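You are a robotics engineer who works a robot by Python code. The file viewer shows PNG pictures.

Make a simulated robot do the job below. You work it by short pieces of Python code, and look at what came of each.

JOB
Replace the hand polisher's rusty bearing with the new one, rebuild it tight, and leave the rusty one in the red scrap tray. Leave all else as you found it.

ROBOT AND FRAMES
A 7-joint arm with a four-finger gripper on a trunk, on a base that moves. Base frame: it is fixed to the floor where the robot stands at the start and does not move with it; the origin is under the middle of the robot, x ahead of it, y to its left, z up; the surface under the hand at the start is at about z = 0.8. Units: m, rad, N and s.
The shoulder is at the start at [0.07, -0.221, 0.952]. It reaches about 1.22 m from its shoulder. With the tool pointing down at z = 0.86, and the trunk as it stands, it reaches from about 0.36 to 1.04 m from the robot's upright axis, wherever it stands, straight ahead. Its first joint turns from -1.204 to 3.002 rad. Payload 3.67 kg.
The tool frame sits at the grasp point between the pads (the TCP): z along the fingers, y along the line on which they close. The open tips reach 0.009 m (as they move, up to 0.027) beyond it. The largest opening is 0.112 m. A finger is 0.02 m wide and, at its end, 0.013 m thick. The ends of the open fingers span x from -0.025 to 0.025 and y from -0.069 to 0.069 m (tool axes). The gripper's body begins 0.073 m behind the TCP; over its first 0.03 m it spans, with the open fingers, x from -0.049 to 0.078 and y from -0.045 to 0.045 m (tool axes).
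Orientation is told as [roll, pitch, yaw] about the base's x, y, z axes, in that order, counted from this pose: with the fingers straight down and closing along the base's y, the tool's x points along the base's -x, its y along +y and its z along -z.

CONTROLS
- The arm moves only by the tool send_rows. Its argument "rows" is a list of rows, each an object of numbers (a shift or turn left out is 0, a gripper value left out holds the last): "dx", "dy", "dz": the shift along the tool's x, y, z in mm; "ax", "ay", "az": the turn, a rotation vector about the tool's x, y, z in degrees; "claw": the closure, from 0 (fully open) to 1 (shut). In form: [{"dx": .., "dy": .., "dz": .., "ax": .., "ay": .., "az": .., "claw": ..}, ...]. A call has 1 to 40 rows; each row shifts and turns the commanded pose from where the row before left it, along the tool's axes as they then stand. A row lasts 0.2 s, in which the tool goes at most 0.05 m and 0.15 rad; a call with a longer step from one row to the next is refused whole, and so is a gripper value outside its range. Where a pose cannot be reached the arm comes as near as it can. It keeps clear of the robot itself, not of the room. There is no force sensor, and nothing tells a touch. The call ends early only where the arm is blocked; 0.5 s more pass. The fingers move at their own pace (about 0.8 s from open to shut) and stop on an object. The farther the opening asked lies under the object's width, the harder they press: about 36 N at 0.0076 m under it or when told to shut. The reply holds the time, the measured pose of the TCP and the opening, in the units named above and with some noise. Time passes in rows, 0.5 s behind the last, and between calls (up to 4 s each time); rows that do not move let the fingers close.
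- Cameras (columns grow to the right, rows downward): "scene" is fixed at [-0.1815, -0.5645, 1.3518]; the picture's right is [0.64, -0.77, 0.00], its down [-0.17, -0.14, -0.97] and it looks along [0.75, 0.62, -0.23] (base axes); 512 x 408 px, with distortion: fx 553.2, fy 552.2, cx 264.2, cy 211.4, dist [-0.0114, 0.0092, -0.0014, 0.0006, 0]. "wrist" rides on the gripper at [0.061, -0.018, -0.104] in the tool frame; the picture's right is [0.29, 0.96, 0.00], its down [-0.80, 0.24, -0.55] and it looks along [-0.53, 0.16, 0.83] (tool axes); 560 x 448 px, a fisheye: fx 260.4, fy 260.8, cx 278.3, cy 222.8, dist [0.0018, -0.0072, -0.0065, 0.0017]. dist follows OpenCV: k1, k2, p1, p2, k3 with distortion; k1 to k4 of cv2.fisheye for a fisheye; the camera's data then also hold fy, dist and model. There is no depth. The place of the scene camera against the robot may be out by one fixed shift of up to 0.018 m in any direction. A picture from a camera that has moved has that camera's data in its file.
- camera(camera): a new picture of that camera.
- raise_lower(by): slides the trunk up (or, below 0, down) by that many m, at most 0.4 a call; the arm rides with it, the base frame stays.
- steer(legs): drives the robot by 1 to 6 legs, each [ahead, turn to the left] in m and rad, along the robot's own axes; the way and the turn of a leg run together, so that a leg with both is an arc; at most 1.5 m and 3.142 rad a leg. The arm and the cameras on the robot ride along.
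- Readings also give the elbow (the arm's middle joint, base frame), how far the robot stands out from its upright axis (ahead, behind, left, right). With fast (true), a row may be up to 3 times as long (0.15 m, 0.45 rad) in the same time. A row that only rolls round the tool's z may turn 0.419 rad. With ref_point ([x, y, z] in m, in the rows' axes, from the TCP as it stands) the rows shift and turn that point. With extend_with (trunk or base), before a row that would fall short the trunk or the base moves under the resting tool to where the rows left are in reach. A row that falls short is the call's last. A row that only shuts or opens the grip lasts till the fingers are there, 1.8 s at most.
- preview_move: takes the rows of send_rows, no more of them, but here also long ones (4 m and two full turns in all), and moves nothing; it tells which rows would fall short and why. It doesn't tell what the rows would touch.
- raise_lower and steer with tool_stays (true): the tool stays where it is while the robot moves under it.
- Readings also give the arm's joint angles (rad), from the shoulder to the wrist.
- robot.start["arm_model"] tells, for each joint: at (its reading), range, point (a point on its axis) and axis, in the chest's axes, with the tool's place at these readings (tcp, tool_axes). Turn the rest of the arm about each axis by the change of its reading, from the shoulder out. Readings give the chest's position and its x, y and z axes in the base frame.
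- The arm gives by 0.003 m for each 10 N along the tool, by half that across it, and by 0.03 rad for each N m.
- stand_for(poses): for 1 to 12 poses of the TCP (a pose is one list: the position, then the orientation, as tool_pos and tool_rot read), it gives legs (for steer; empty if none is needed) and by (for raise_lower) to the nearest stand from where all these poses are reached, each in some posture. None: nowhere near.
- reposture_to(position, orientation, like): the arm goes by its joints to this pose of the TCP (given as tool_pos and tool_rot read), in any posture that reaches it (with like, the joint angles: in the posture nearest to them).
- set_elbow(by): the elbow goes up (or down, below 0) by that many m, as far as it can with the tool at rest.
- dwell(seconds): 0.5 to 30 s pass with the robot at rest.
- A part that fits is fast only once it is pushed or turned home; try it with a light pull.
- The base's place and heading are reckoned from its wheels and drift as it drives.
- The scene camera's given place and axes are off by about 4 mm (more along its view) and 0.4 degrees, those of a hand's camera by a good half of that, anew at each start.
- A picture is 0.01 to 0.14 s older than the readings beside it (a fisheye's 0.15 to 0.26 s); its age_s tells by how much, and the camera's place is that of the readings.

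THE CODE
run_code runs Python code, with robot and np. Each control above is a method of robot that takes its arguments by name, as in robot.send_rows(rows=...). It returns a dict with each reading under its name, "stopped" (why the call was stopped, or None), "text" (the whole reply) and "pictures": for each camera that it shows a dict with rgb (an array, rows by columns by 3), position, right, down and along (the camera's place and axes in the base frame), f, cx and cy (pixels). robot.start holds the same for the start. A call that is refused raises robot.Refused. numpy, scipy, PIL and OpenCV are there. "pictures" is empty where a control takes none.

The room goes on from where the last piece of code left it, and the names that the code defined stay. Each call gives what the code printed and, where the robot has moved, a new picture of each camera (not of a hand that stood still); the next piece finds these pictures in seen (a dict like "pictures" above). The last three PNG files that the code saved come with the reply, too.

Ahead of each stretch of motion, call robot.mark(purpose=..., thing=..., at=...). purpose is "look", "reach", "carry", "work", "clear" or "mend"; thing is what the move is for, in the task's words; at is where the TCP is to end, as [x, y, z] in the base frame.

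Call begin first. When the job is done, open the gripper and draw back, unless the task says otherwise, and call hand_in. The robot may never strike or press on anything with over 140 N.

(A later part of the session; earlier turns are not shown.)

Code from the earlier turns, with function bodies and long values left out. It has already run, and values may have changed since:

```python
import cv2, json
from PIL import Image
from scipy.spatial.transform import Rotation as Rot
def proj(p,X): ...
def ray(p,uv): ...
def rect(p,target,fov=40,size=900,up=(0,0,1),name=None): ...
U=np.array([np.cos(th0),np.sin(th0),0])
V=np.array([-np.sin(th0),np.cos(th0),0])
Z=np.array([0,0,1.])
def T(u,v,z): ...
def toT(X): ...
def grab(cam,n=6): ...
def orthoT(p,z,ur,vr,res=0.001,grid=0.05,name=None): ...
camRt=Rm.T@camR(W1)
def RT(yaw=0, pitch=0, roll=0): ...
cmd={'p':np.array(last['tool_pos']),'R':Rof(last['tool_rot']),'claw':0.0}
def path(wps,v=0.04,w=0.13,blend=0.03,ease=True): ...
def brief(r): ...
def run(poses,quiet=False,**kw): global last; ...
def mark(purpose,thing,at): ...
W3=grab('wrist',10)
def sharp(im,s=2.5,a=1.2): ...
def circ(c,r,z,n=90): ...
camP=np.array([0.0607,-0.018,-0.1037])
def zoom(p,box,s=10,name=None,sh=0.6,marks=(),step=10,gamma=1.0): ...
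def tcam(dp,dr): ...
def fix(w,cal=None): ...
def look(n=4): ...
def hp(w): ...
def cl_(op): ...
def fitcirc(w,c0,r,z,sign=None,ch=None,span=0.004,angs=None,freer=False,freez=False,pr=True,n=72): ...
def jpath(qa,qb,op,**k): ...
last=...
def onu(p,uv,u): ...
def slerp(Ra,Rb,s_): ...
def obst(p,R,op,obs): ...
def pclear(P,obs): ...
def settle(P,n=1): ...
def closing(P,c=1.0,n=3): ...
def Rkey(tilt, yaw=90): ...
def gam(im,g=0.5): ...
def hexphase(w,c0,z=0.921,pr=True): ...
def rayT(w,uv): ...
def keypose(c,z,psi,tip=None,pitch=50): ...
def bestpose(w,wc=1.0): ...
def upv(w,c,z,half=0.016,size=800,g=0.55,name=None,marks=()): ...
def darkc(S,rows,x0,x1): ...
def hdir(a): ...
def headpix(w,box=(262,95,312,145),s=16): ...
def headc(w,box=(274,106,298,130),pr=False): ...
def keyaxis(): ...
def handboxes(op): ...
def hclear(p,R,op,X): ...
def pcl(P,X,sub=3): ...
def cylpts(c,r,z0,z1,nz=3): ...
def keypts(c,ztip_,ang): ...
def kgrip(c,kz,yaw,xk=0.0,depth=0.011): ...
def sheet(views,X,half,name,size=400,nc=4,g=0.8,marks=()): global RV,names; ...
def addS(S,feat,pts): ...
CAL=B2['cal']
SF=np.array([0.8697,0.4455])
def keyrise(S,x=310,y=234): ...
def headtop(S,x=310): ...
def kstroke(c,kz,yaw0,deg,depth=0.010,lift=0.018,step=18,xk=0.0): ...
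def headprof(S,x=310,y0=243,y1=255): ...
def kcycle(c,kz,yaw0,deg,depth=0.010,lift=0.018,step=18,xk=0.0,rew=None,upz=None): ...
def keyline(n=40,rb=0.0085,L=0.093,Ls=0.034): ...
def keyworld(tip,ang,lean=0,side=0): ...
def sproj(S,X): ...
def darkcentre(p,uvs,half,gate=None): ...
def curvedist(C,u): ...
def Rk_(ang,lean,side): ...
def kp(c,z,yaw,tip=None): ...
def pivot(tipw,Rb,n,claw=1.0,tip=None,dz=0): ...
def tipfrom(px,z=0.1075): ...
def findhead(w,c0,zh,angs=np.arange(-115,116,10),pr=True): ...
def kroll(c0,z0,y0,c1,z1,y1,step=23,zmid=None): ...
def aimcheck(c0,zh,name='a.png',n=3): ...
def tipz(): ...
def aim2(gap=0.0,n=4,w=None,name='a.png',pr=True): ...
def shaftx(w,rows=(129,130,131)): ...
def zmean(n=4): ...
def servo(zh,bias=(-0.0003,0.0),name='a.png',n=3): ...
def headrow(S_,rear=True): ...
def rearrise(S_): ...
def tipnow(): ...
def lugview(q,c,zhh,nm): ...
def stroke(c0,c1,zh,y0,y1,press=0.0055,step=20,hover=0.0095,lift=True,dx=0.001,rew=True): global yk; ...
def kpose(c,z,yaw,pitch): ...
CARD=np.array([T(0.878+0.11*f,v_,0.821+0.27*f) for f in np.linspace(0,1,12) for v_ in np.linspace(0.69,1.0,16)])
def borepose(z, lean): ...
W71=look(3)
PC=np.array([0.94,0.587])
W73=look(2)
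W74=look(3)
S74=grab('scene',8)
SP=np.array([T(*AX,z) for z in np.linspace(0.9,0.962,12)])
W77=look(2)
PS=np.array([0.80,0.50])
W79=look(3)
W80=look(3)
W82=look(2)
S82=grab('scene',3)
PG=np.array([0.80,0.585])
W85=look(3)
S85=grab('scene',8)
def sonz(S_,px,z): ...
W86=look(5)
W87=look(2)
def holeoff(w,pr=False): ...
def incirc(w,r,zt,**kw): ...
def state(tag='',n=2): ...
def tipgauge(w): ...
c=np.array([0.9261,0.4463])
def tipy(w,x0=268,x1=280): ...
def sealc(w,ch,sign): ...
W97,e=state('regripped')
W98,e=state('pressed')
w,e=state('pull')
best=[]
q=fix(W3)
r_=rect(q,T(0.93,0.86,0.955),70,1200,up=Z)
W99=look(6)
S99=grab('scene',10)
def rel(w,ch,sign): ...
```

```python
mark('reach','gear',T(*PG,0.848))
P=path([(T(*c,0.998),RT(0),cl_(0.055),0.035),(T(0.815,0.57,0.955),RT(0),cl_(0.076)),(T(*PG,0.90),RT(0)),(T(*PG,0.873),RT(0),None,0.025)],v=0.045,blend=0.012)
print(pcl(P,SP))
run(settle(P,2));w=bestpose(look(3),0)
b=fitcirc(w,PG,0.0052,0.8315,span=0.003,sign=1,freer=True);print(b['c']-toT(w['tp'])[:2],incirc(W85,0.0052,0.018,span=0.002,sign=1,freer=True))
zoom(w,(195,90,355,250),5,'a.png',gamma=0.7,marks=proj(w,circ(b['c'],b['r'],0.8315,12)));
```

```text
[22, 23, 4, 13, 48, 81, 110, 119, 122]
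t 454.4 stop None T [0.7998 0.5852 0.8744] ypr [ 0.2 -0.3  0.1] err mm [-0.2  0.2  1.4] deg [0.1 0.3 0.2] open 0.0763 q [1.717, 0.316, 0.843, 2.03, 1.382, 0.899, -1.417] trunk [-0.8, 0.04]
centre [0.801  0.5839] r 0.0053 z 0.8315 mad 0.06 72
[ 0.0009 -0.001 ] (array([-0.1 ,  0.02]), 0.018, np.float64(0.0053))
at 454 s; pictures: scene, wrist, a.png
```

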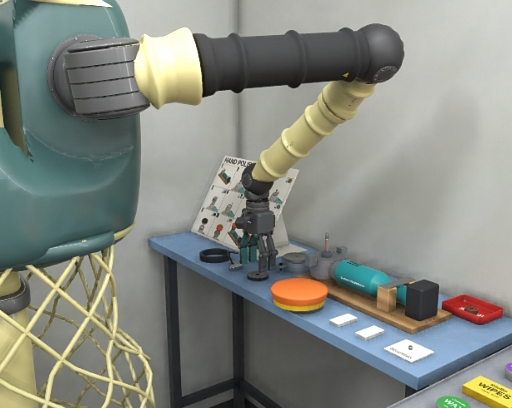

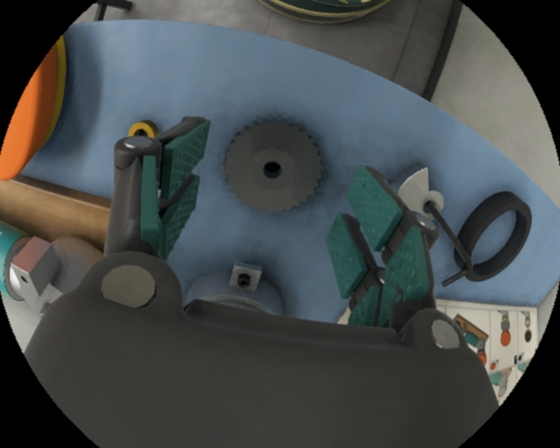

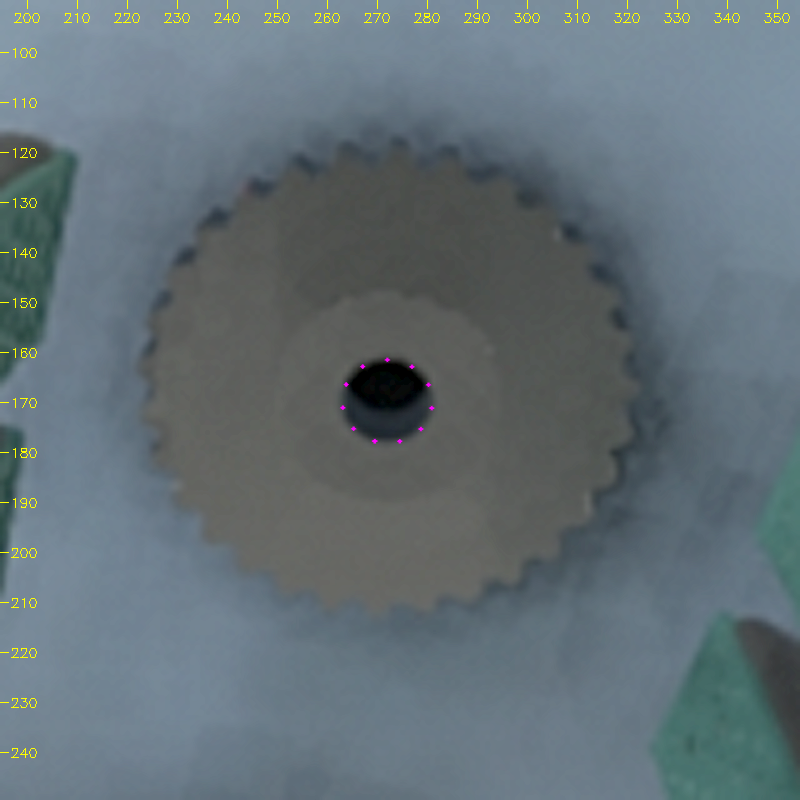

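```python
g=PG+[0.0007,-0.0006]
P=closing(path([(T(*g,0.8475),RT(0),cl_(0.07))],v=0.014),n=3)
run(P);w=look(2);print(incirc(w,0.0052,0.018,span=0.002,sign=1,freer=True))
mark('carry','gear',T(*c,0.934))
P=path([(T(*g,0.88),RT(0),None,0.02),(T(0.815,0.57,0.96),RT(0)),(T(0.905,0.467,1.004),RT(0)),(T(0.9258,0.4468,1.002),RT(0),None,0.015),(T(0.9258,0.4463,0.989),RT(0),None,0.008)],v=0.045,blend=0.015)
run(settle(P,2));W100,e=state('above',n=4);print(incirc(W100,0.0052,0.018,span=0.002,freer=True))
zoom(W100,(205,45,345,245),4,'a.png',gamma=0.7);
```

```text
t 456.2 stop None T [0.7987 0.5832 0.8502] ypr [ 0.3 -0.1 -0.2] err mm [-2.  -1.2  2.7] deg [-0.2  0.1  0.3] open 0.0574 q [1.686, 0.302, 0.822, 2.007, 1.344, 0.883, -1.4] trunk [-0.8, 0.04]
(array([-0.08, -0.2 ]), 0.018, np.float64(0.0053))
t 459.1 stop None T [0.926  0.4447 0.9918] ypr [ 0.3 -0.1 -0.2] err mm [ 0.2 -1.6  2.8] deg [-0.2  0.1  0.3] open 0.0574 q [1.901, 0.595, 0.855, 1.941, 1.66, 0.995, -1.922] trunk [-0.8, 0.04]
above tcp [0.9262 0.4445 0.9913] err [ 0.4 -1.8  2.3] hole [0.1  1.04]
(array([-0.15, -0.25]), 0.018, np.float64(0.0054))
at 459 s; pictures: scene, wrist, a.png
```

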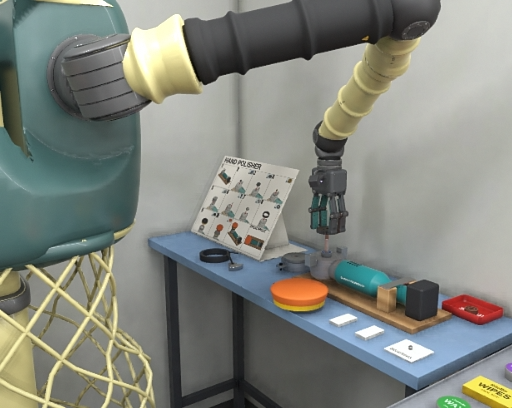

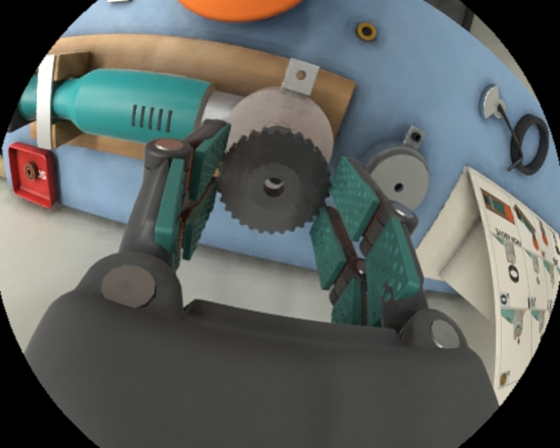

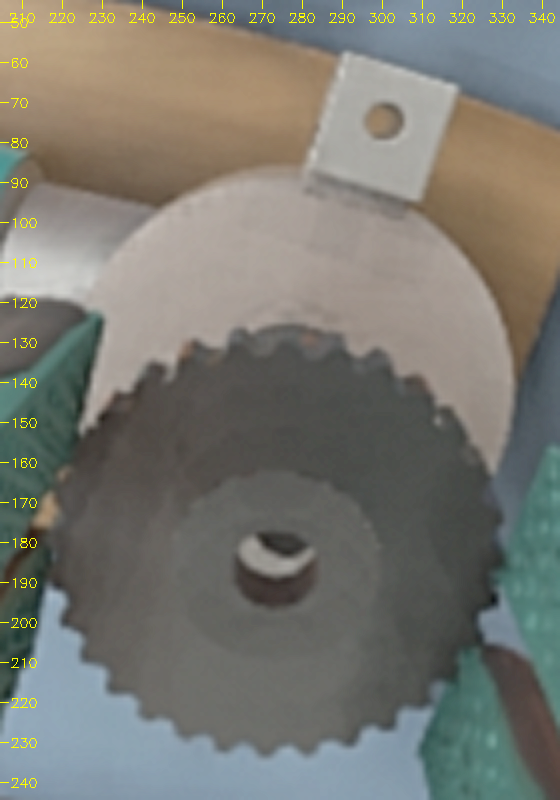

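```python
c=np.array([0.9258,0.4463])+[0.0004,0.001]
run([(T(*c,z),RT(0),1.0) for z in (0.9875,0.985,0.982,0.978,0.978)],quiet=True);w,e=state('in?')
if e[2]<4.5:
    c=np.array([0.9261,0.4466]);mark('work','gear',T(*c,0.934))
    run(settle(path([(T(*c,0.937),RT(0),None,0.014),(T(*c,0.9255),RT(0),None,0.004)],blend=0.001),1),quiet=True);W101,e=state('pressed',3)
    print(tipgauge(W101),tipgauge(W82),incirc(W101,0.029,0.02,span=0.003,freer=True),incirc(W82,0.029,0.02,span=0.003,freer=True))
    Image.fromarray(np.hstack([zoom(q,(200,110,350,275),4,gamma=0.7) for q in (W82,W101)])).save('a.png')
```

```text
in? tcp [0.9266 0.4471 0.9813] err [ 0.4 -0.2  3.3] hole [-0.26 -0.71]
pressed tcp [0.9269 0.4458 0.9357] err [ 0.8 -0.8 10.2] hole [-0.3  -0.32]
0.9353 0.9336 (array([-0.42, -0.48]), 0.02, np.float64(0.0304)) (array([-0.11, -0.53]), 0.02, np.float64(0.0308))
at 462 s; pictures: scene, wrist, a.png
```

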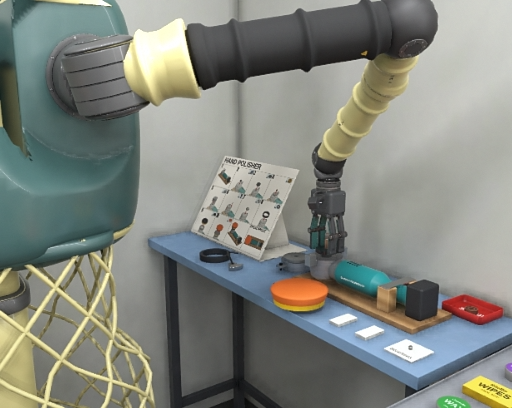

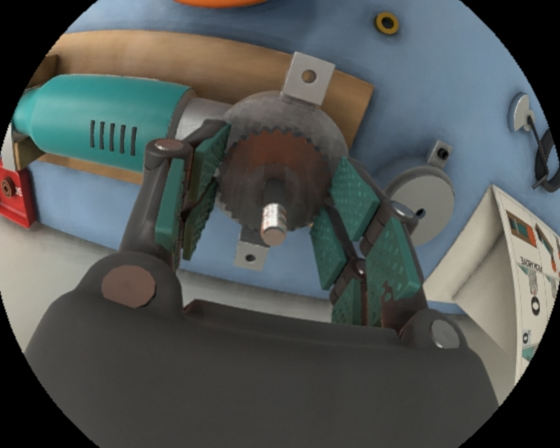

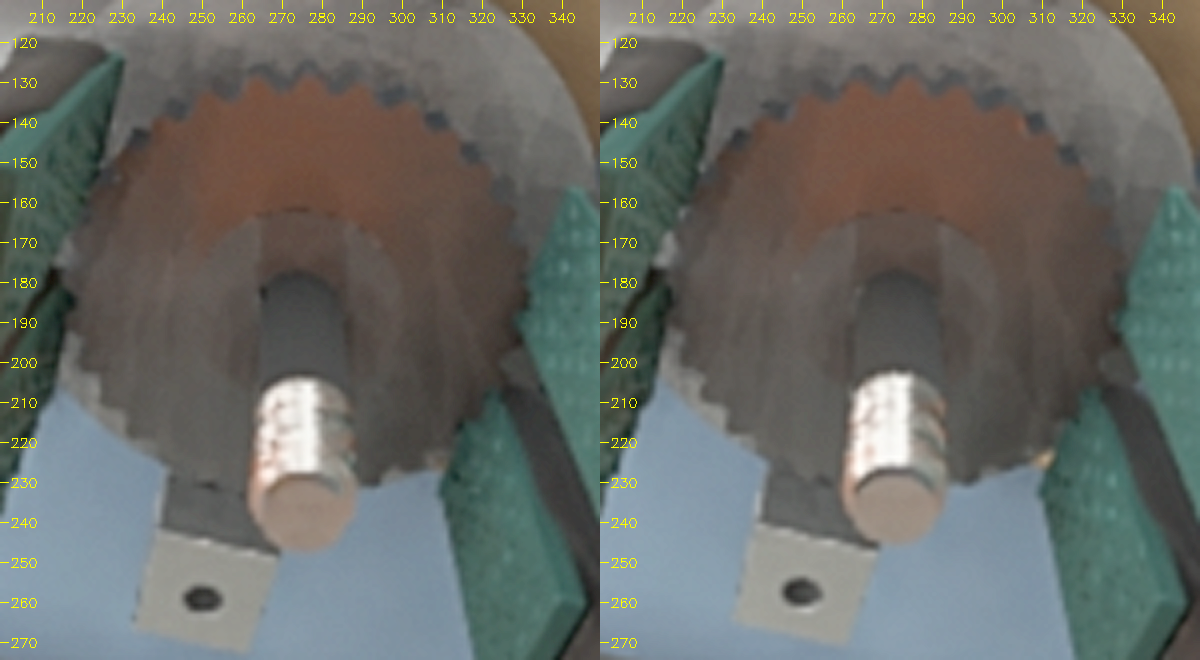

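```python
W101=look(8);S101=grab('scene',8)
def toolortho(w,zt,half=0.036,res=0.0001):
    q=dict(w);p=T(0.9,0.4,1.0);R=RT(0);q['position']=p+R@(camP+CAL['dp']);M=R@Rot.from_rotvec(CAL['dr']).as_matrix()@camRt;q['right'],q['down'],q['along']=M.T
    xs=np.arange(-half,half,res);X=np.array([[0,0,0]],float);uu,vv=np.meshgrid(xs,xs,indexing='ij')
    Pw=T(0.9,0.4,1.0-zt)+uu[...,None]*U+vv[...,None]*V;uv=proj(q,Pw).astype(np.float32)
    return cv2.remap(np.ascontiguousarray(w['rgb']),uv[...,0],uv[...,1],cv2.INTER_CUBIC)
for nm in ('W82','W83','W84','W85','W100','W101'):
    q=globals()[nm];print(nm,incirc(q,0.0128,0.018,span=0.0012,freer=True,angs=np.r_[120:241:4]),incirc(q,0.0128,0.018,span=0.0012,angs=np.r_[160:201:2]),tipgauge(q) if nm in('W82','W83','W101') else '')
A=toolortho(W82,0.02);B=toolortho(W101,0.02)
Image.fromarray(np.hstack([gam(A,0.7),gam(B,0.7)])).save('a.png')
Image.fromarray(np.hstack([zoom(q,(305,222,350,265),14,gamma=0.7) for q in (S82,S101)])).save('s.png')
print(S82['rgb'][246:260,317:320].mean((1,2)).round());print(S101['rgb'][246:260,317:320].mean((1,2)).round());print(S74['rgb'][246:260,317:320].mean((1,2)).round())
print(S82['rgb'][226:236,312:318].mean((1,2)).round());print(S101['rgb'][226:236,312:318].mean((1,2)).round())
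```

```text
W82 (array([-1.19, -0.17]), 0.018, np.float64(0.013)) (array([-1.27, -0.27]), 0.018, 0.0128) 0.9336
W83 (array([ 0.49, -0.2 ]), 0.018, np.float64(0.014)) (array([-0.83,  0.5 ]), 0.018, 0.0128) 0.9439
W84 (array([ 0.05, -0.17]), 0.018, np.float64(0.0138)) (array([-0.9,  0.4]), 0.018, 0.0128) 
W85 (array([ 0.03, -0.19]), 0.018, np.float64(0.0137)) (array([-0.87,  0.3 ]), 0.018, 0.0128) 
W100 (array([ 0.08, -0.18]), 0.018, np.float64(0.0136)) (array([-0.67, -0.76]), 0.018, 0.0128) 
W101 (array([-0.16, -0.58]), 0.018, np.float64(0.0135)) (array([-0.59, -0.65]), 0.018, 0.0128) 0.9353
[38. 36. 40. 43. 45. 43. 39. 49. 69. 71. 69. 64. 61. 60.]
[37. 35. 37. 39. 43. 41. 39. 52. 73. 72. 71. 69. 67. 67.]
[80. 72. 74. 72. 56. 41. 39. 52. 71. 69. 71. 67. 64. 64.]
[65. 63. 60. 54. 51. 42. 67. 77. 74. 74.]
[66. 63. 51. 53. 47. 41. 74. 77. 75. 75.]
at 462 s; pictures: a.png, s.png
```

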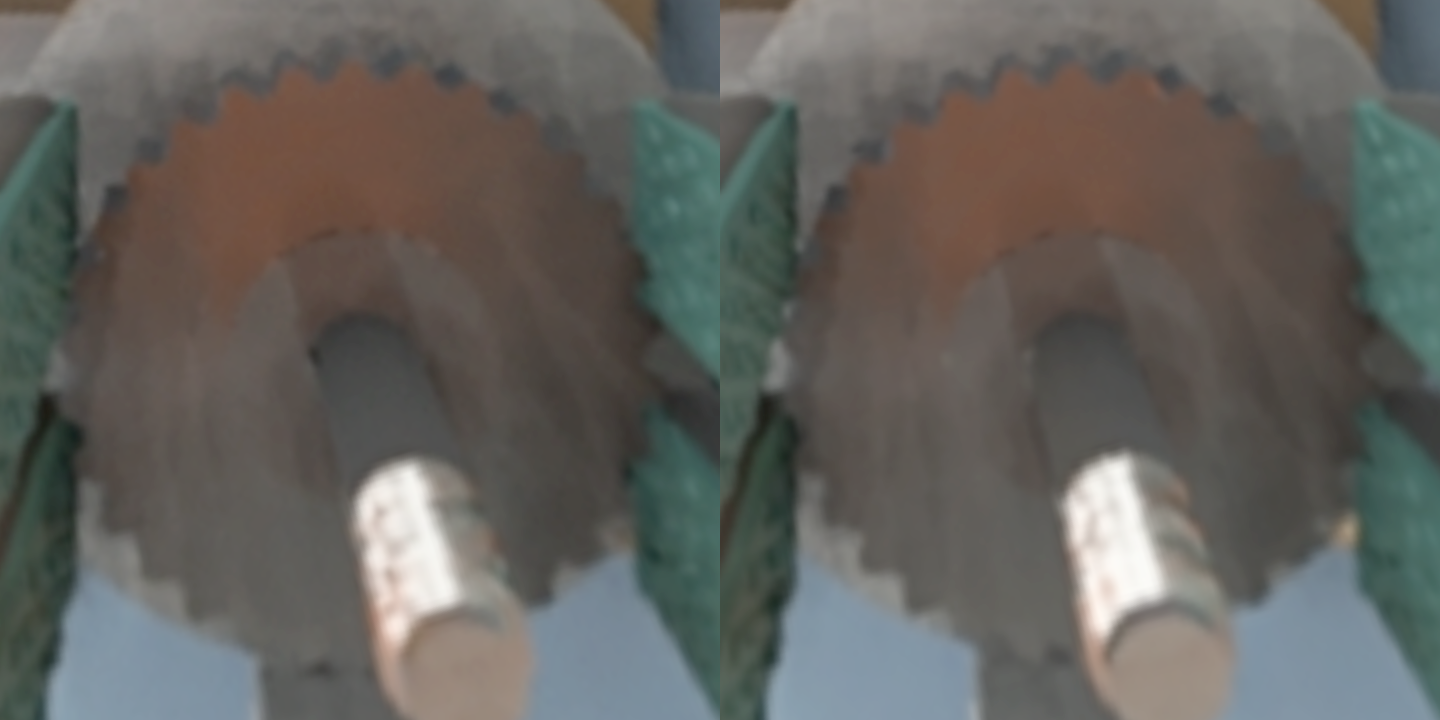

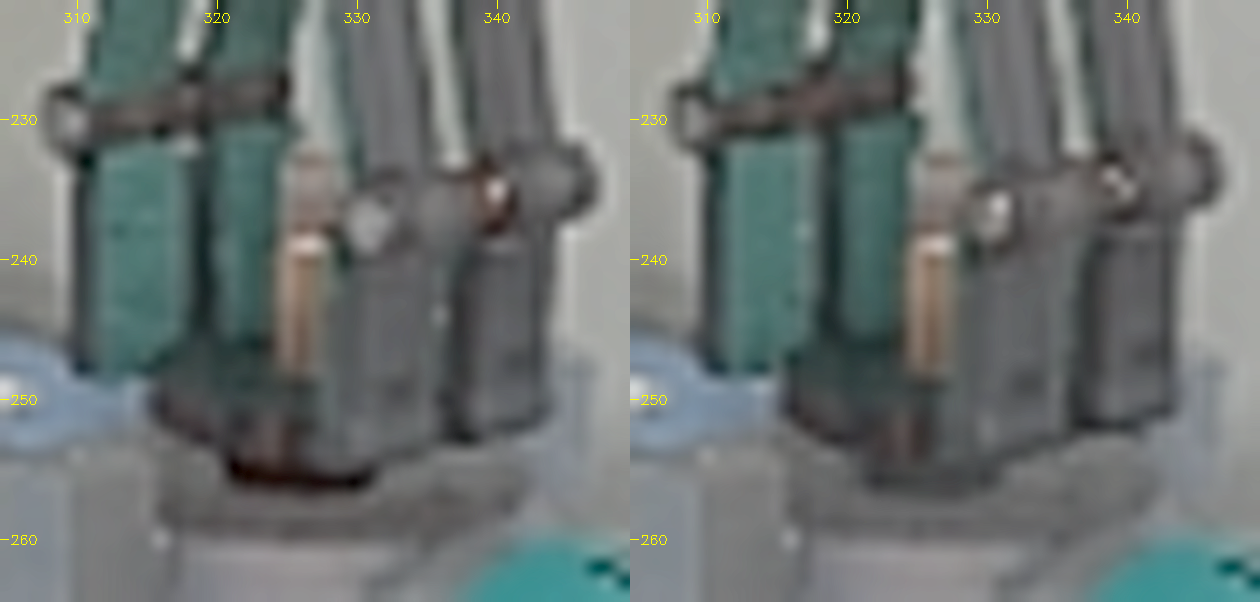

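```python
mark('clear','gear',T(*c,0.99))
run([(T(*c,0.932),RT(0),1.0),(T(*c,0.933),RT(0),cl_(0.074)),(T(*c,0.935),RT(0),cl_(0.074))],quiet=True)
mark('reach','brass spacer',T(*PS,0.8475))
P=path([(T(*c,1.0),RT(0),cl_(0.07),0.035),(T(0.815,0.495,0.965),RT(0),cl_(0.04)),(T(*PS,0.90),RT(0),cl_(0.033)),(T(*PS,0.868),RT(0),None,0.025)],v=0.045,blend=0.015)
cl=pcl(P,SP);print(cl)
if min(cl)>=10:
    run(settle(P,2));w=bestpose(look(3),0)
    b=fitcirc(w,PS,0.0052,0.827,span=0.003,sign=1,freer=True,ch=(1,0.5,-1));d=b['c']-toT(w['tp'])[:2];print(d,incirc(W80,0.0052,0.0213,span=0.002,sign=1,freer=True,ch=(1,0.5,-1),angs=np.r_[-30:220:5]))
    zoom(w,(235,120,325,220),8,'a.png',gamma=0.7,marks=proj(w,circ(b['c'],b['r'],0.827,12)));
```

```text
[20, 34, 25, 18, 42, 74, 78, 78, 78]
t 465.3 stop None T [0.8004 0.4995 0.8704] ypr [ 0.1 -0.2 -0.1] err mm [ 0.4 -0.5  2.4] deg [-0.1  0.2  0.1] open 0.0332 q [1.733, 0.475, 0.782, 2.094, 1.316, 0.885, -1.492] trunk [-0.8, 0.04]
centre [0.801  0.4992] r 0.0054 z 0.827 mad 0.05 72
[ 0.0001 -0.0006] (array([1.14, 0.04]), 0.0213, np.float64(0.0055))
at 465 s; pictures: scene, wrist, a.png
```

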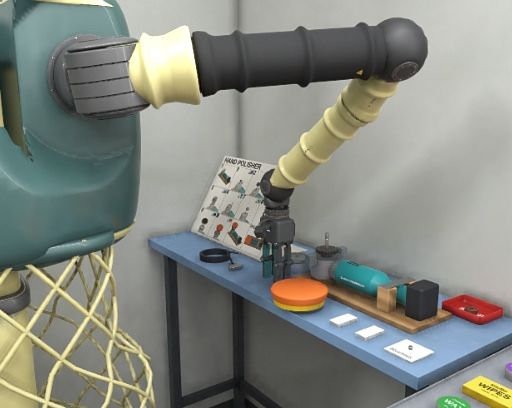

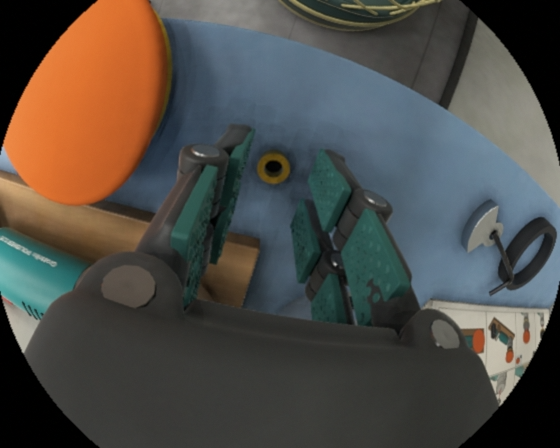

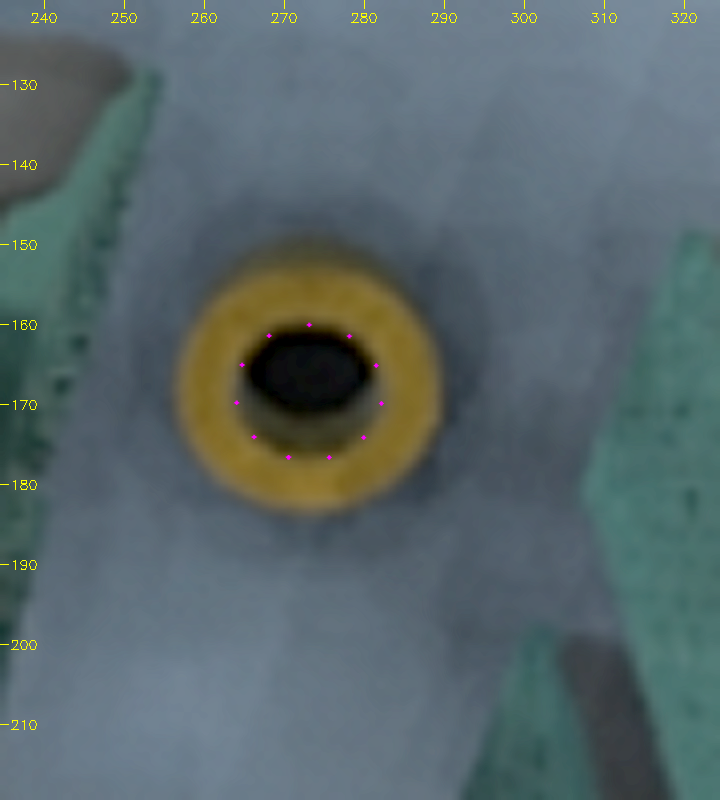

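```python
g=PS+[-0.0005,-0.0005]
P=closing(path([(T(*g,0.853),RT(0),cl_(0.029),0.012),(T(*g,0.8472),RT(0),None,0.005)],blend=0.001),n=3)
run(P);w=look(2);SPc=dict(span=0.002,sign=1,freer=True,ch=(1,0.5,-1),angs=np.r_[-30:220:5]);print(incirc(w,0.0052,0.0195,**SPc),incirc(W79,0.0052,0.0195,**SPc))
mark('carry','brass spacer',T(*c,0.944))
P=path([(T(*g,0.88),RT(0),None,0.02),(T(0.815,0.494,0.96),RT(0)),(T(0.905,0.455,1.003),RT(0)),(T(0.9258,0.4468,1.001),RT(0),None,0.015),(T(0.9259,0.4468,0.988),RT(0),None,0.008)],v=0.045,blend=0.015)
run(settle(P,2));W102,e=state('above',n=4);print(incirc(W102,0.0052,0.0195,**SPc))
Image.fromarray(np.hstack([zoom(q,(240,130,320,230),7,gamma=0.7) for q in (W79,W102)])).save('a.png')
```

```text
t 467.2 stop None T [0.7998 0.4987 0.8495] ypr [ 0.1 -0.2 -0.1] err mm [ 0.3 -0.8  2.3] deg [-0.1  0.2  0.1] open 0.0149 q [1.705, 0.466, 0.768, 2.073, 1.286, 0.869, -1.48] trunk [-0.8, 0.04]
(array([-0.47, -0.37]), 0.0195, np.float64(0.0054)) (array([-1.6 ,  0.04]), 0.0195, np.float64(0.0037))
t 469.7 stop None T [0.9265 0.4451 0.9921] ypr [ 0.1 -0.2 -0.1] err mm [ 0.6 -1.7  4.1] deg [-0.1  0.2  0.1] open 0.0149 q [1.906, 0.59, 0.852, 1.941, 1.67, 0.99, -1.927] trunk [-0.8, 0.04]
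above tcp [0.9268 0.4452 0.9917] err [ 0.9 -1.6  3.7] hole [ 0.  -0.6]
(array([-2.1, -0.4]), 0.0195, np.float64(0.004))
at 470 s; pictures: scene, wrist, a.png
```

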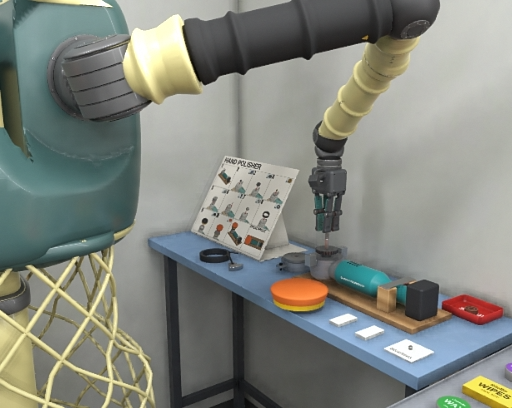

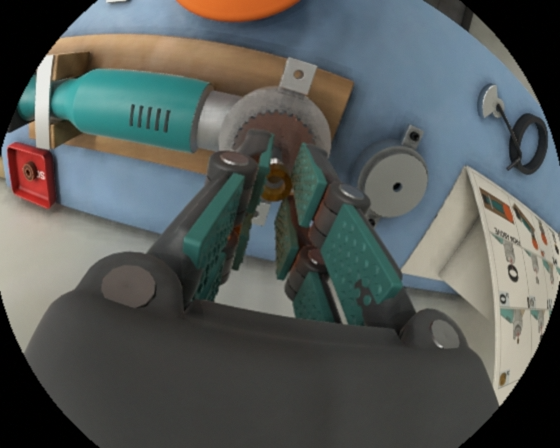

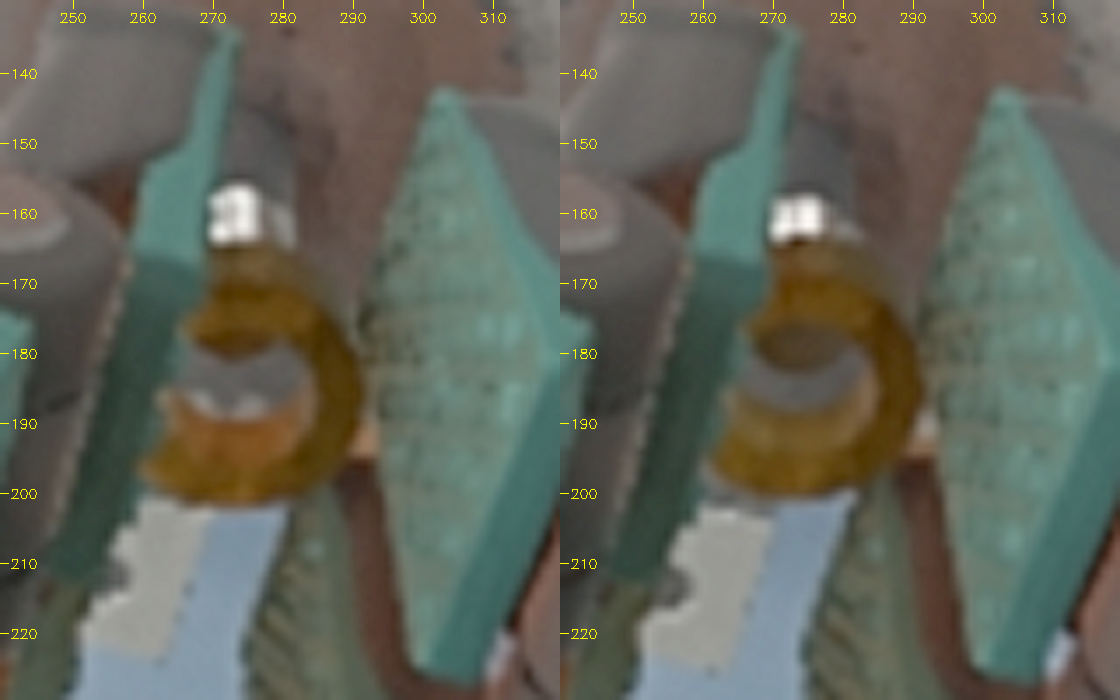

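```python
c=np.array([0.9263,0.4469])
run([(T(*c,z),RT(0),1.0) for z in (0.9855,0.983,0.98,0.976,0.976)],quiet=True);w,e=state('in?')
if e[2]<5:
    c=np.array([0.9261,0.4466]);mark('work','brass spacer',T(*c,0.944))
    run(settle(path([(T(*c,0.947),RT(0),None,0.012),(T(*c,0.936),RT(0),None,0.004)],blend=0.001),1),quiet=True);W103,e=state('pressed',4)
    print(tipgauge(W103),tipgauge(W77))
    Image.fromarray(np.hstack([zoom(q,(235,140,320,262),7,gamma=0.6) for q in (W77,W103)])).save('a.png')
```

```text
in? tcp [0.9267 0.4463 0.9789] err [ 0.4 -0.6  2.9] hole [-0.44 -1.06]
pressed tcp [0.9258 0.4455 0.9456] err [-0.3 -1.1  9.6] hole [-0.1 -0.1]
0.9447 0.9432
at 473 s; pictures: scene, wrist, a.png
```

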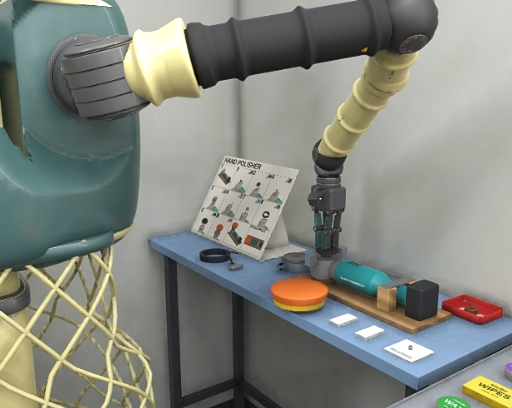

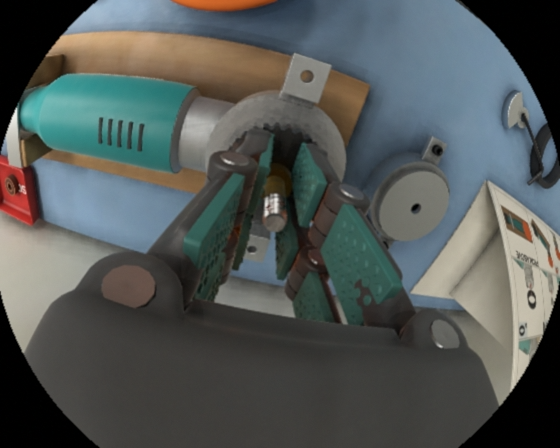

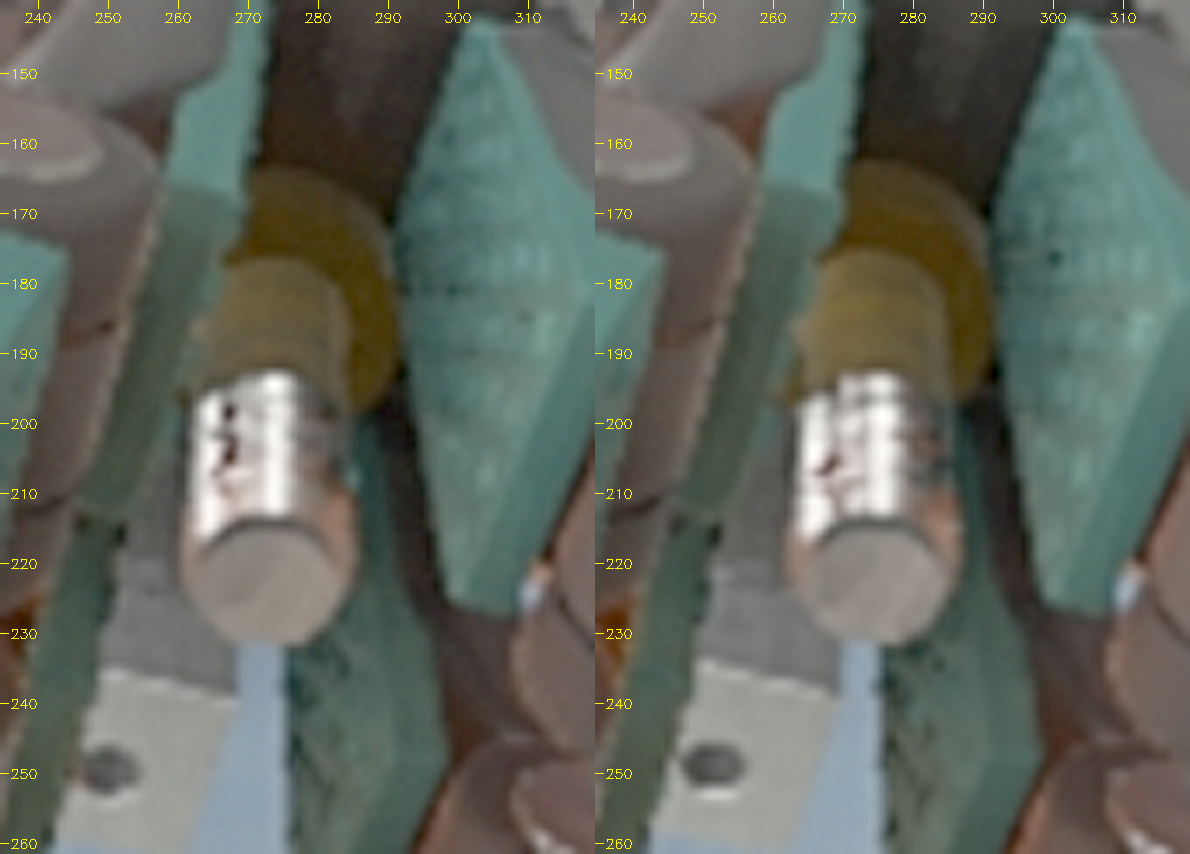

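```python
mark('clear','brass spacer',T(*c,0.99))
run([(T(*c,0.9425),RT(0),1.0),(T(*c,0.9435),RT(0),cl_(0.032)),(T(*c,0.9455),RT(0),cl_(0.032))],quiet=True)
mark('reach','gear cover with its screws',T(*PC,0.853))
P=path([(T(*c,1.003),RT(0),cl_(0.05),0.035),(T(0.938,0.57,0.985),RT(0),cl_(0.10)),(T(*PC,0.93),RT(0),cl_(0.106)),(T(*PC,0.885),RT(0),None,0.03)],v=0.045,blend=0.012)
cl=pcl(P,SP);print(cl,pcl(P,CARD))
def cover_pose(w,c0,ztop,pr=True):
    w=bestpose(w,0);t=toT(w['tp'])
    b=fitcirc(w,c0,0.0385,ztop,span=0.003,freer=True,pr=pr);h=fitcirc(w,b['c'],0.0053,ztop,span=0.002,freer=True,pr=pr)
    return w,b,h,t
if min(cl)>=10:
    run(settle(P,2));W104=look(5);w,b,h,t=cover_pose(W104,PC,0.852);print(b['c']-t[:2])
    orthoT(w,0.839,(0.86,1.02),(0.52,0.66),res=0.0002,grid=0.01,name='b.png');
```

```text
[16, 19, 13, 11, 28, 54, 60, 64, 64] [197, 196, 162, 114, 66, 38, 26, 26, 26]
t 476.4 stop None T [0.9402 0.5853 0.886 ] ypr [ 0.1 -0.1  0.1] err mm [ 0.2 -1.7  1. ] deg [0.1 0.1 0.1] open 0.1058 q [1.721, 0.298, 0.873, 1.733, 1.628, 0.906, -1.78] trunk [-0.8, 0.04]
centre [0.9406 0.5883] r 0.0391 z 0.852 mad 0.13 71
centre [0.9405 0.5883] r 0.0056 z 0.852 mad 0.1 72
[0.0005 0.0029]
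at 476 s; pictures: scene, wrist, b.png
```

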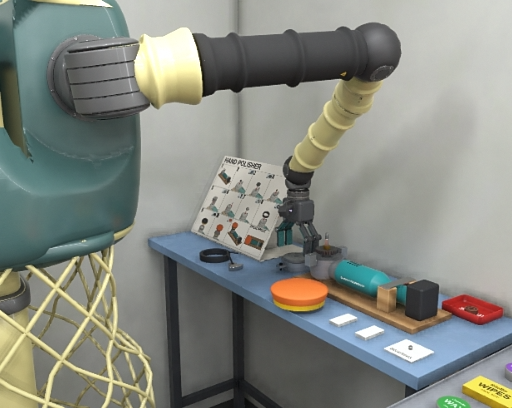

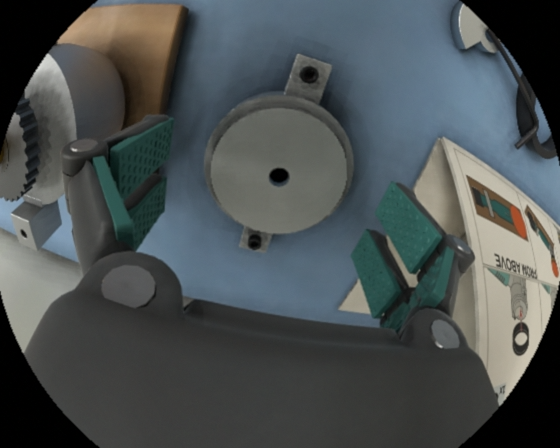

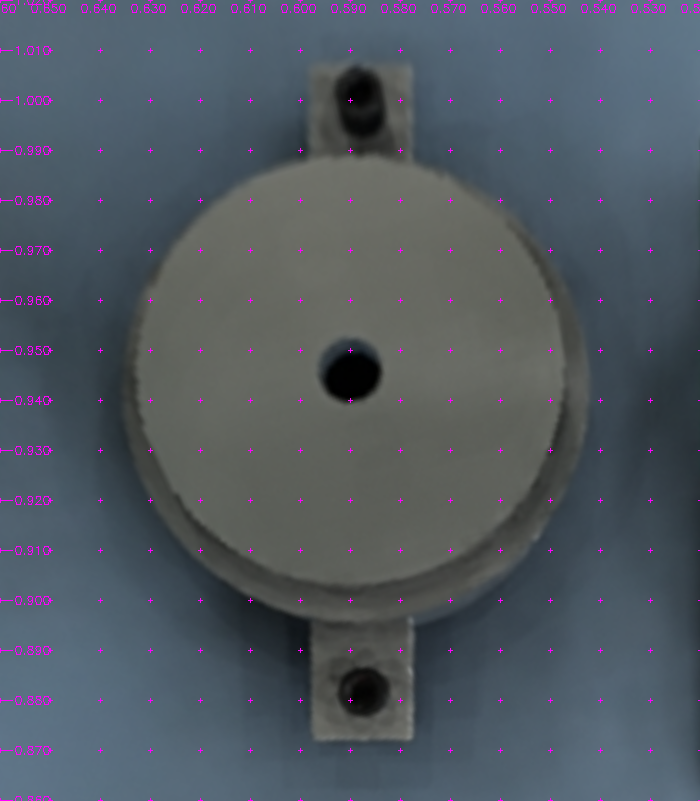

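```python
g=np.array([0.9398,0.588])
P=closing(path([(T(*g,0.8525),RT(0),cl_(0.101))],v=0.018),n=3)
run(P);W105=look(3)
def coverin(w): return incirc(w,0.0385,0.002,span=0.003,freer=True)
print(coverin(W105),coverin(W71),coverin(W73))
mark('carry','gear cover with its screws',T(*c,0.93))
P=path([(T(*g,0.89),RT(0),None,0.022),(T(0.938,0.575,1.0),RT(0)),(T(0.9262,0.45,1.008),RT(0),None,0.035),(T(0.9261,0.4468,0.997),RT(0),None,0.008)],v=0.042,blend=0.014)
print([(toT(p)[1:].round(3)) for p,_,_ in P])
run(settle(P,2));W106=look(4);S106=grab('scene',4)
Image.fromarray(np.hstack([zoom(q,(215,35,350,290),4,gamma=0.7) for q in (W73,W106)])).save('a.png');zoom(S106,(295,205,355,270),12,'s.png',gamma=0.8);
```

```text
t 478.3 stop None T [0.9403 0.5863 0.8532] ypr [ 0.2 -0.2  0.2] err mm [ 0.5 -1.7  0.7] deg [0.2 0.2 0.2] open 0.0862 q [1.677, 0.281, 0.857, 1.698, 1.604, 0.88, -1.775] trunk [-0.8, 0.04]
(array([1.39, 0.57]), 0.002, np.float64(0.0398)) (array([0.62, 0.18]), 0.002, np.float64(0.039)) (array([0.53, 0.19]), 0.002, np.float64(0.0389))
[array([0.588, 0.863]), array([0.588, 0.883]), array([0.585, 0.917]), array([0.58 , 0.956]), array([0.574, 0.993]), array([0.547, 1.002]), array([0.514, 1.004]), array([0.482, 1.006]), array([0.451, 1.007]), array([0.448, 1.001]), array([0.447, 0.997])]
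t 481.0 stop None T [0.927  0.4465 1.0005] ypr [ 0.2 -0.2  0.2] err mm [ 0.9 -0.3  3.5] deg [0.2 0.2 0.2] open 0.0862 q [1.906, 0.597, 0.864, 1.943, 1.672, 1.002, -1.929] trunk [-0.8, 0.04]
at 481 s; pictures: scene, wrist, a.png, s.png
```

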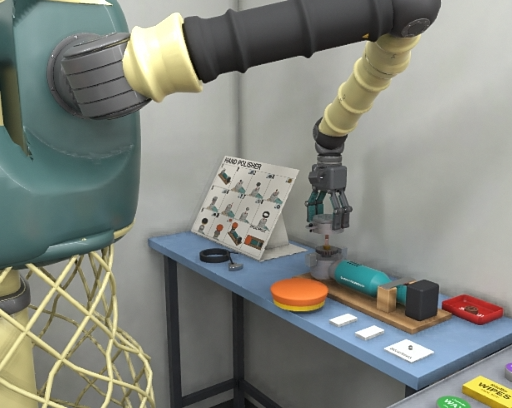

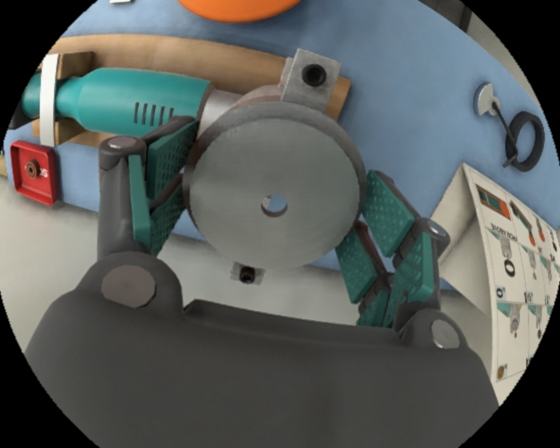

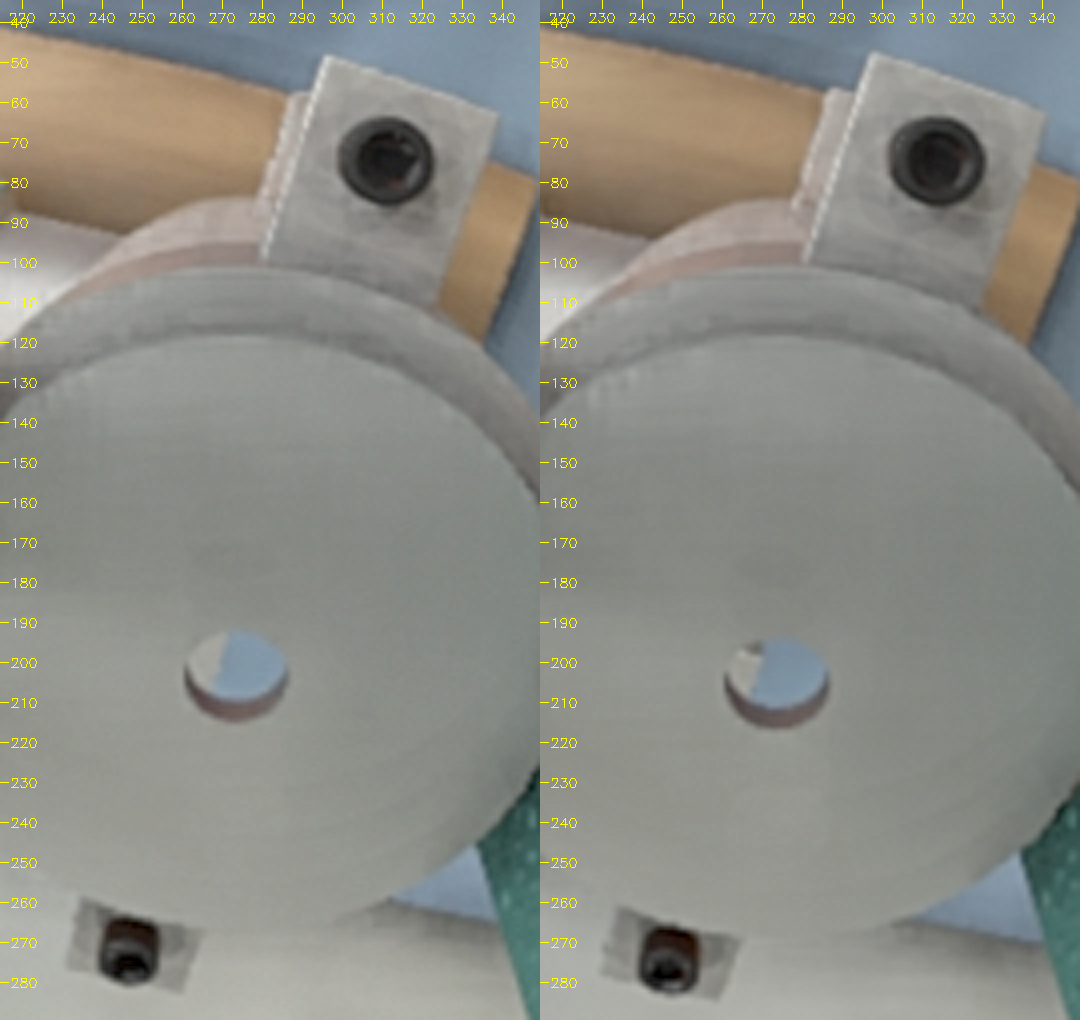

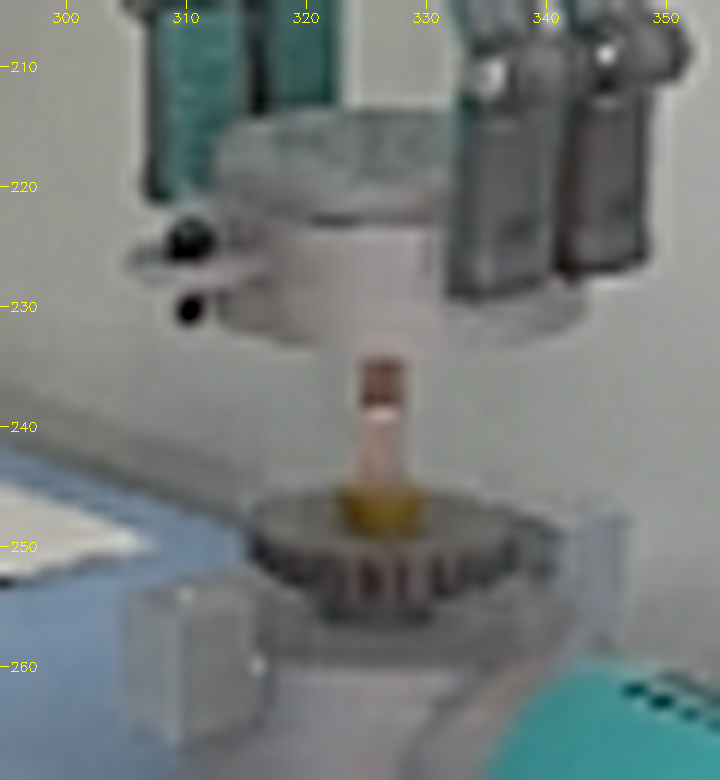

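```python
def toolpt(w,px,zt):
    c_=tcam(CAL['dp'],CAL['dr']);d=ray(c_,px);p=c_['position']+d*(zt-c_['position'][2])/d[2];return np.array([-p[0],p[1]])*1000
def corners(w,pts):
    g=w['rgb'].astype(np.float32).mean(2);return cv2.cornerSubPix(g,np.array(pts,np.float32).reshape(-1,1,2),(4,4),(-1,-1),(3,40,0.01)).reshape(-1,2)
for w,zt,pts in ((W74,0.015,[(295.5,48.5),(339,63),(231,277),(260.5,283)]),(W105,0.0127,[(297,47.5),(341,62),(229.5,278.5),(259.5,284.5)])):
    P_=np.array([toolpt(w,p,zt) for p in corners(w,pts)]);f=P_[:2].mean(0);r=P_[2:].mean(0);print(P_.round(1).tolist(),'centre',((f+r)/2).round(2),'ang',np.degrees(np.arctan2(*(r-f)[::-1])).round(2),'len',np.linalg.norm(r-f).round(1))
ycov=0.6;c=np.array([0.926,0.4466])
run(settle(path([(T(*c,0.9645),RT(ycov))],v=0.012),2));W107=look(4)
print(incirc(W107,0.0055,0.0,span=0.002,freer=True))
zoom(W107,(245,175,305,235),13,'a.png',gamma=0.7);
```

```text
[[-67.3, -10.4], [-67.4, 9.4], [66.7, -9.1], [63.8, 10.2]] centre [-1.04  0.01] ang 0.44 len 132.6
[[-67.6, -9.9], [-67.6, 9.8], [65.9, -9.9], [64.1, 10.1]] centre [-1.27 -0.01] ang 0.07 len 132.6
t 482.3 stop None T [0.9262 0.4465 0.9662] ypr [ 0.7 -0.2  0.1] err mm [ 0.2 -0.1  1.7] deg [0.1 0.2 0.1] open 0.0862 q [1.864, 0.583, 0.845, 1.925, 1.632, 0.967, -1.92] trunk [-0.8, 0.04]
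(array([0.19, 0.22]), 0.0, np.float64(0.0058))
at 482 s; pictures: scene, wrist, a.png
```

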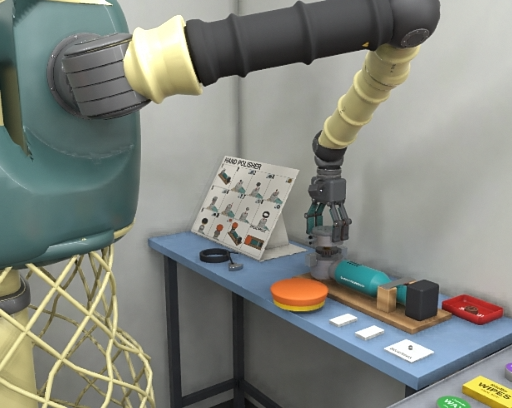

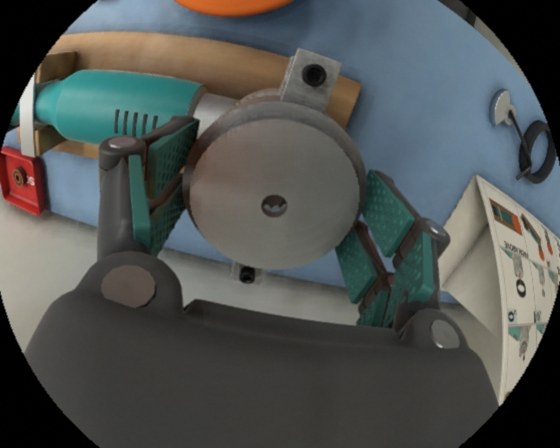

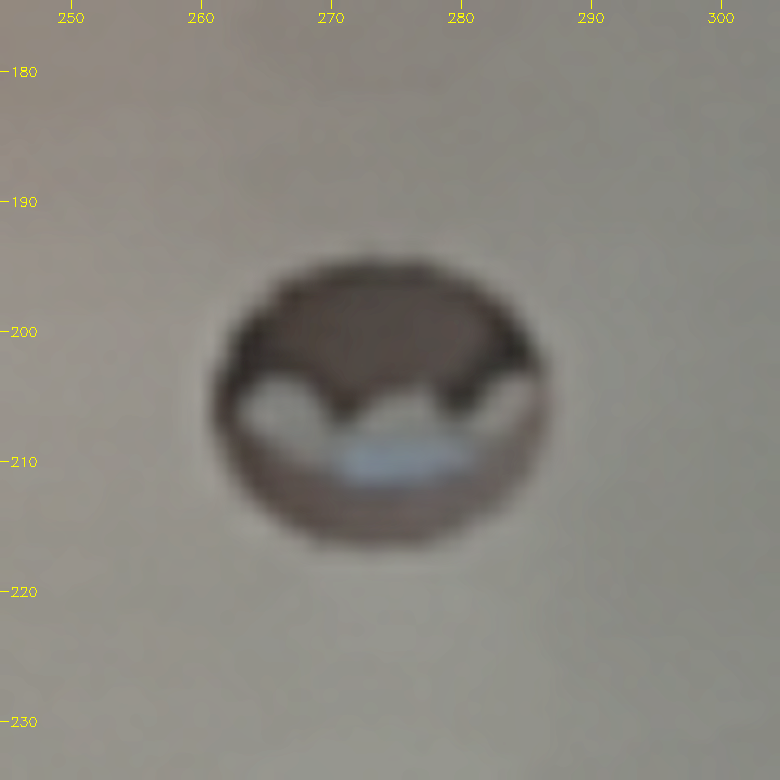

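```python
ycov=0.5;c=np.array([0.9261,0.4465])
run(settle(path([(T(*c,0.954),RT(ycov))],v=0.004),1));e=toT(np.array(last['tool_pos'])-cmd['p'])
if e[2]<0.0048:
    mark('work','gear cover',T(*c,0.928))
    run(settle(path([(T(*c,0.939),RT(ycov),None,0.008),(T(*c,0.9305),RT(ycov),None,0.003)],blend=0.001),1))
    W108=look(4);S108=grab('scene',6)
    Image.fromarray(np.hstack([zoom(q,(215,35,350,295),4,gamma=0.7) for q in (W71,W108)])).save('a.png');zoom(S108,(298,225,352,272),14,'s.png',gamma=0.8);
```

```text
t 483.4 stop None T [0.9271 0.4456 0.9561] ypr [ 0.7 -0.3  0. ] err mm [ 1.  -0.9  2.1] deg [-0.   0.3  0.2] open 0.0862 q [1.85, 0.578, 0.838, 1.916, 1.621, 0.956, -1.916] trunk [-0.8, 0.04]
t 484.9 stop None T [0.9257 0.4456 0.9348] ypr [ 0.7 -0.3  0. ] err mm [-0.4 -0.9  4.3] deg [-0.   0.3  0.2] open 0.0862 q [1.819, 0.565, 0.826, 1.899, 1.597, 0.932, -1.908] trunk [-0.8, 0.04]
at 485 s; pictures: scene, wrist, a.png, s.png
```

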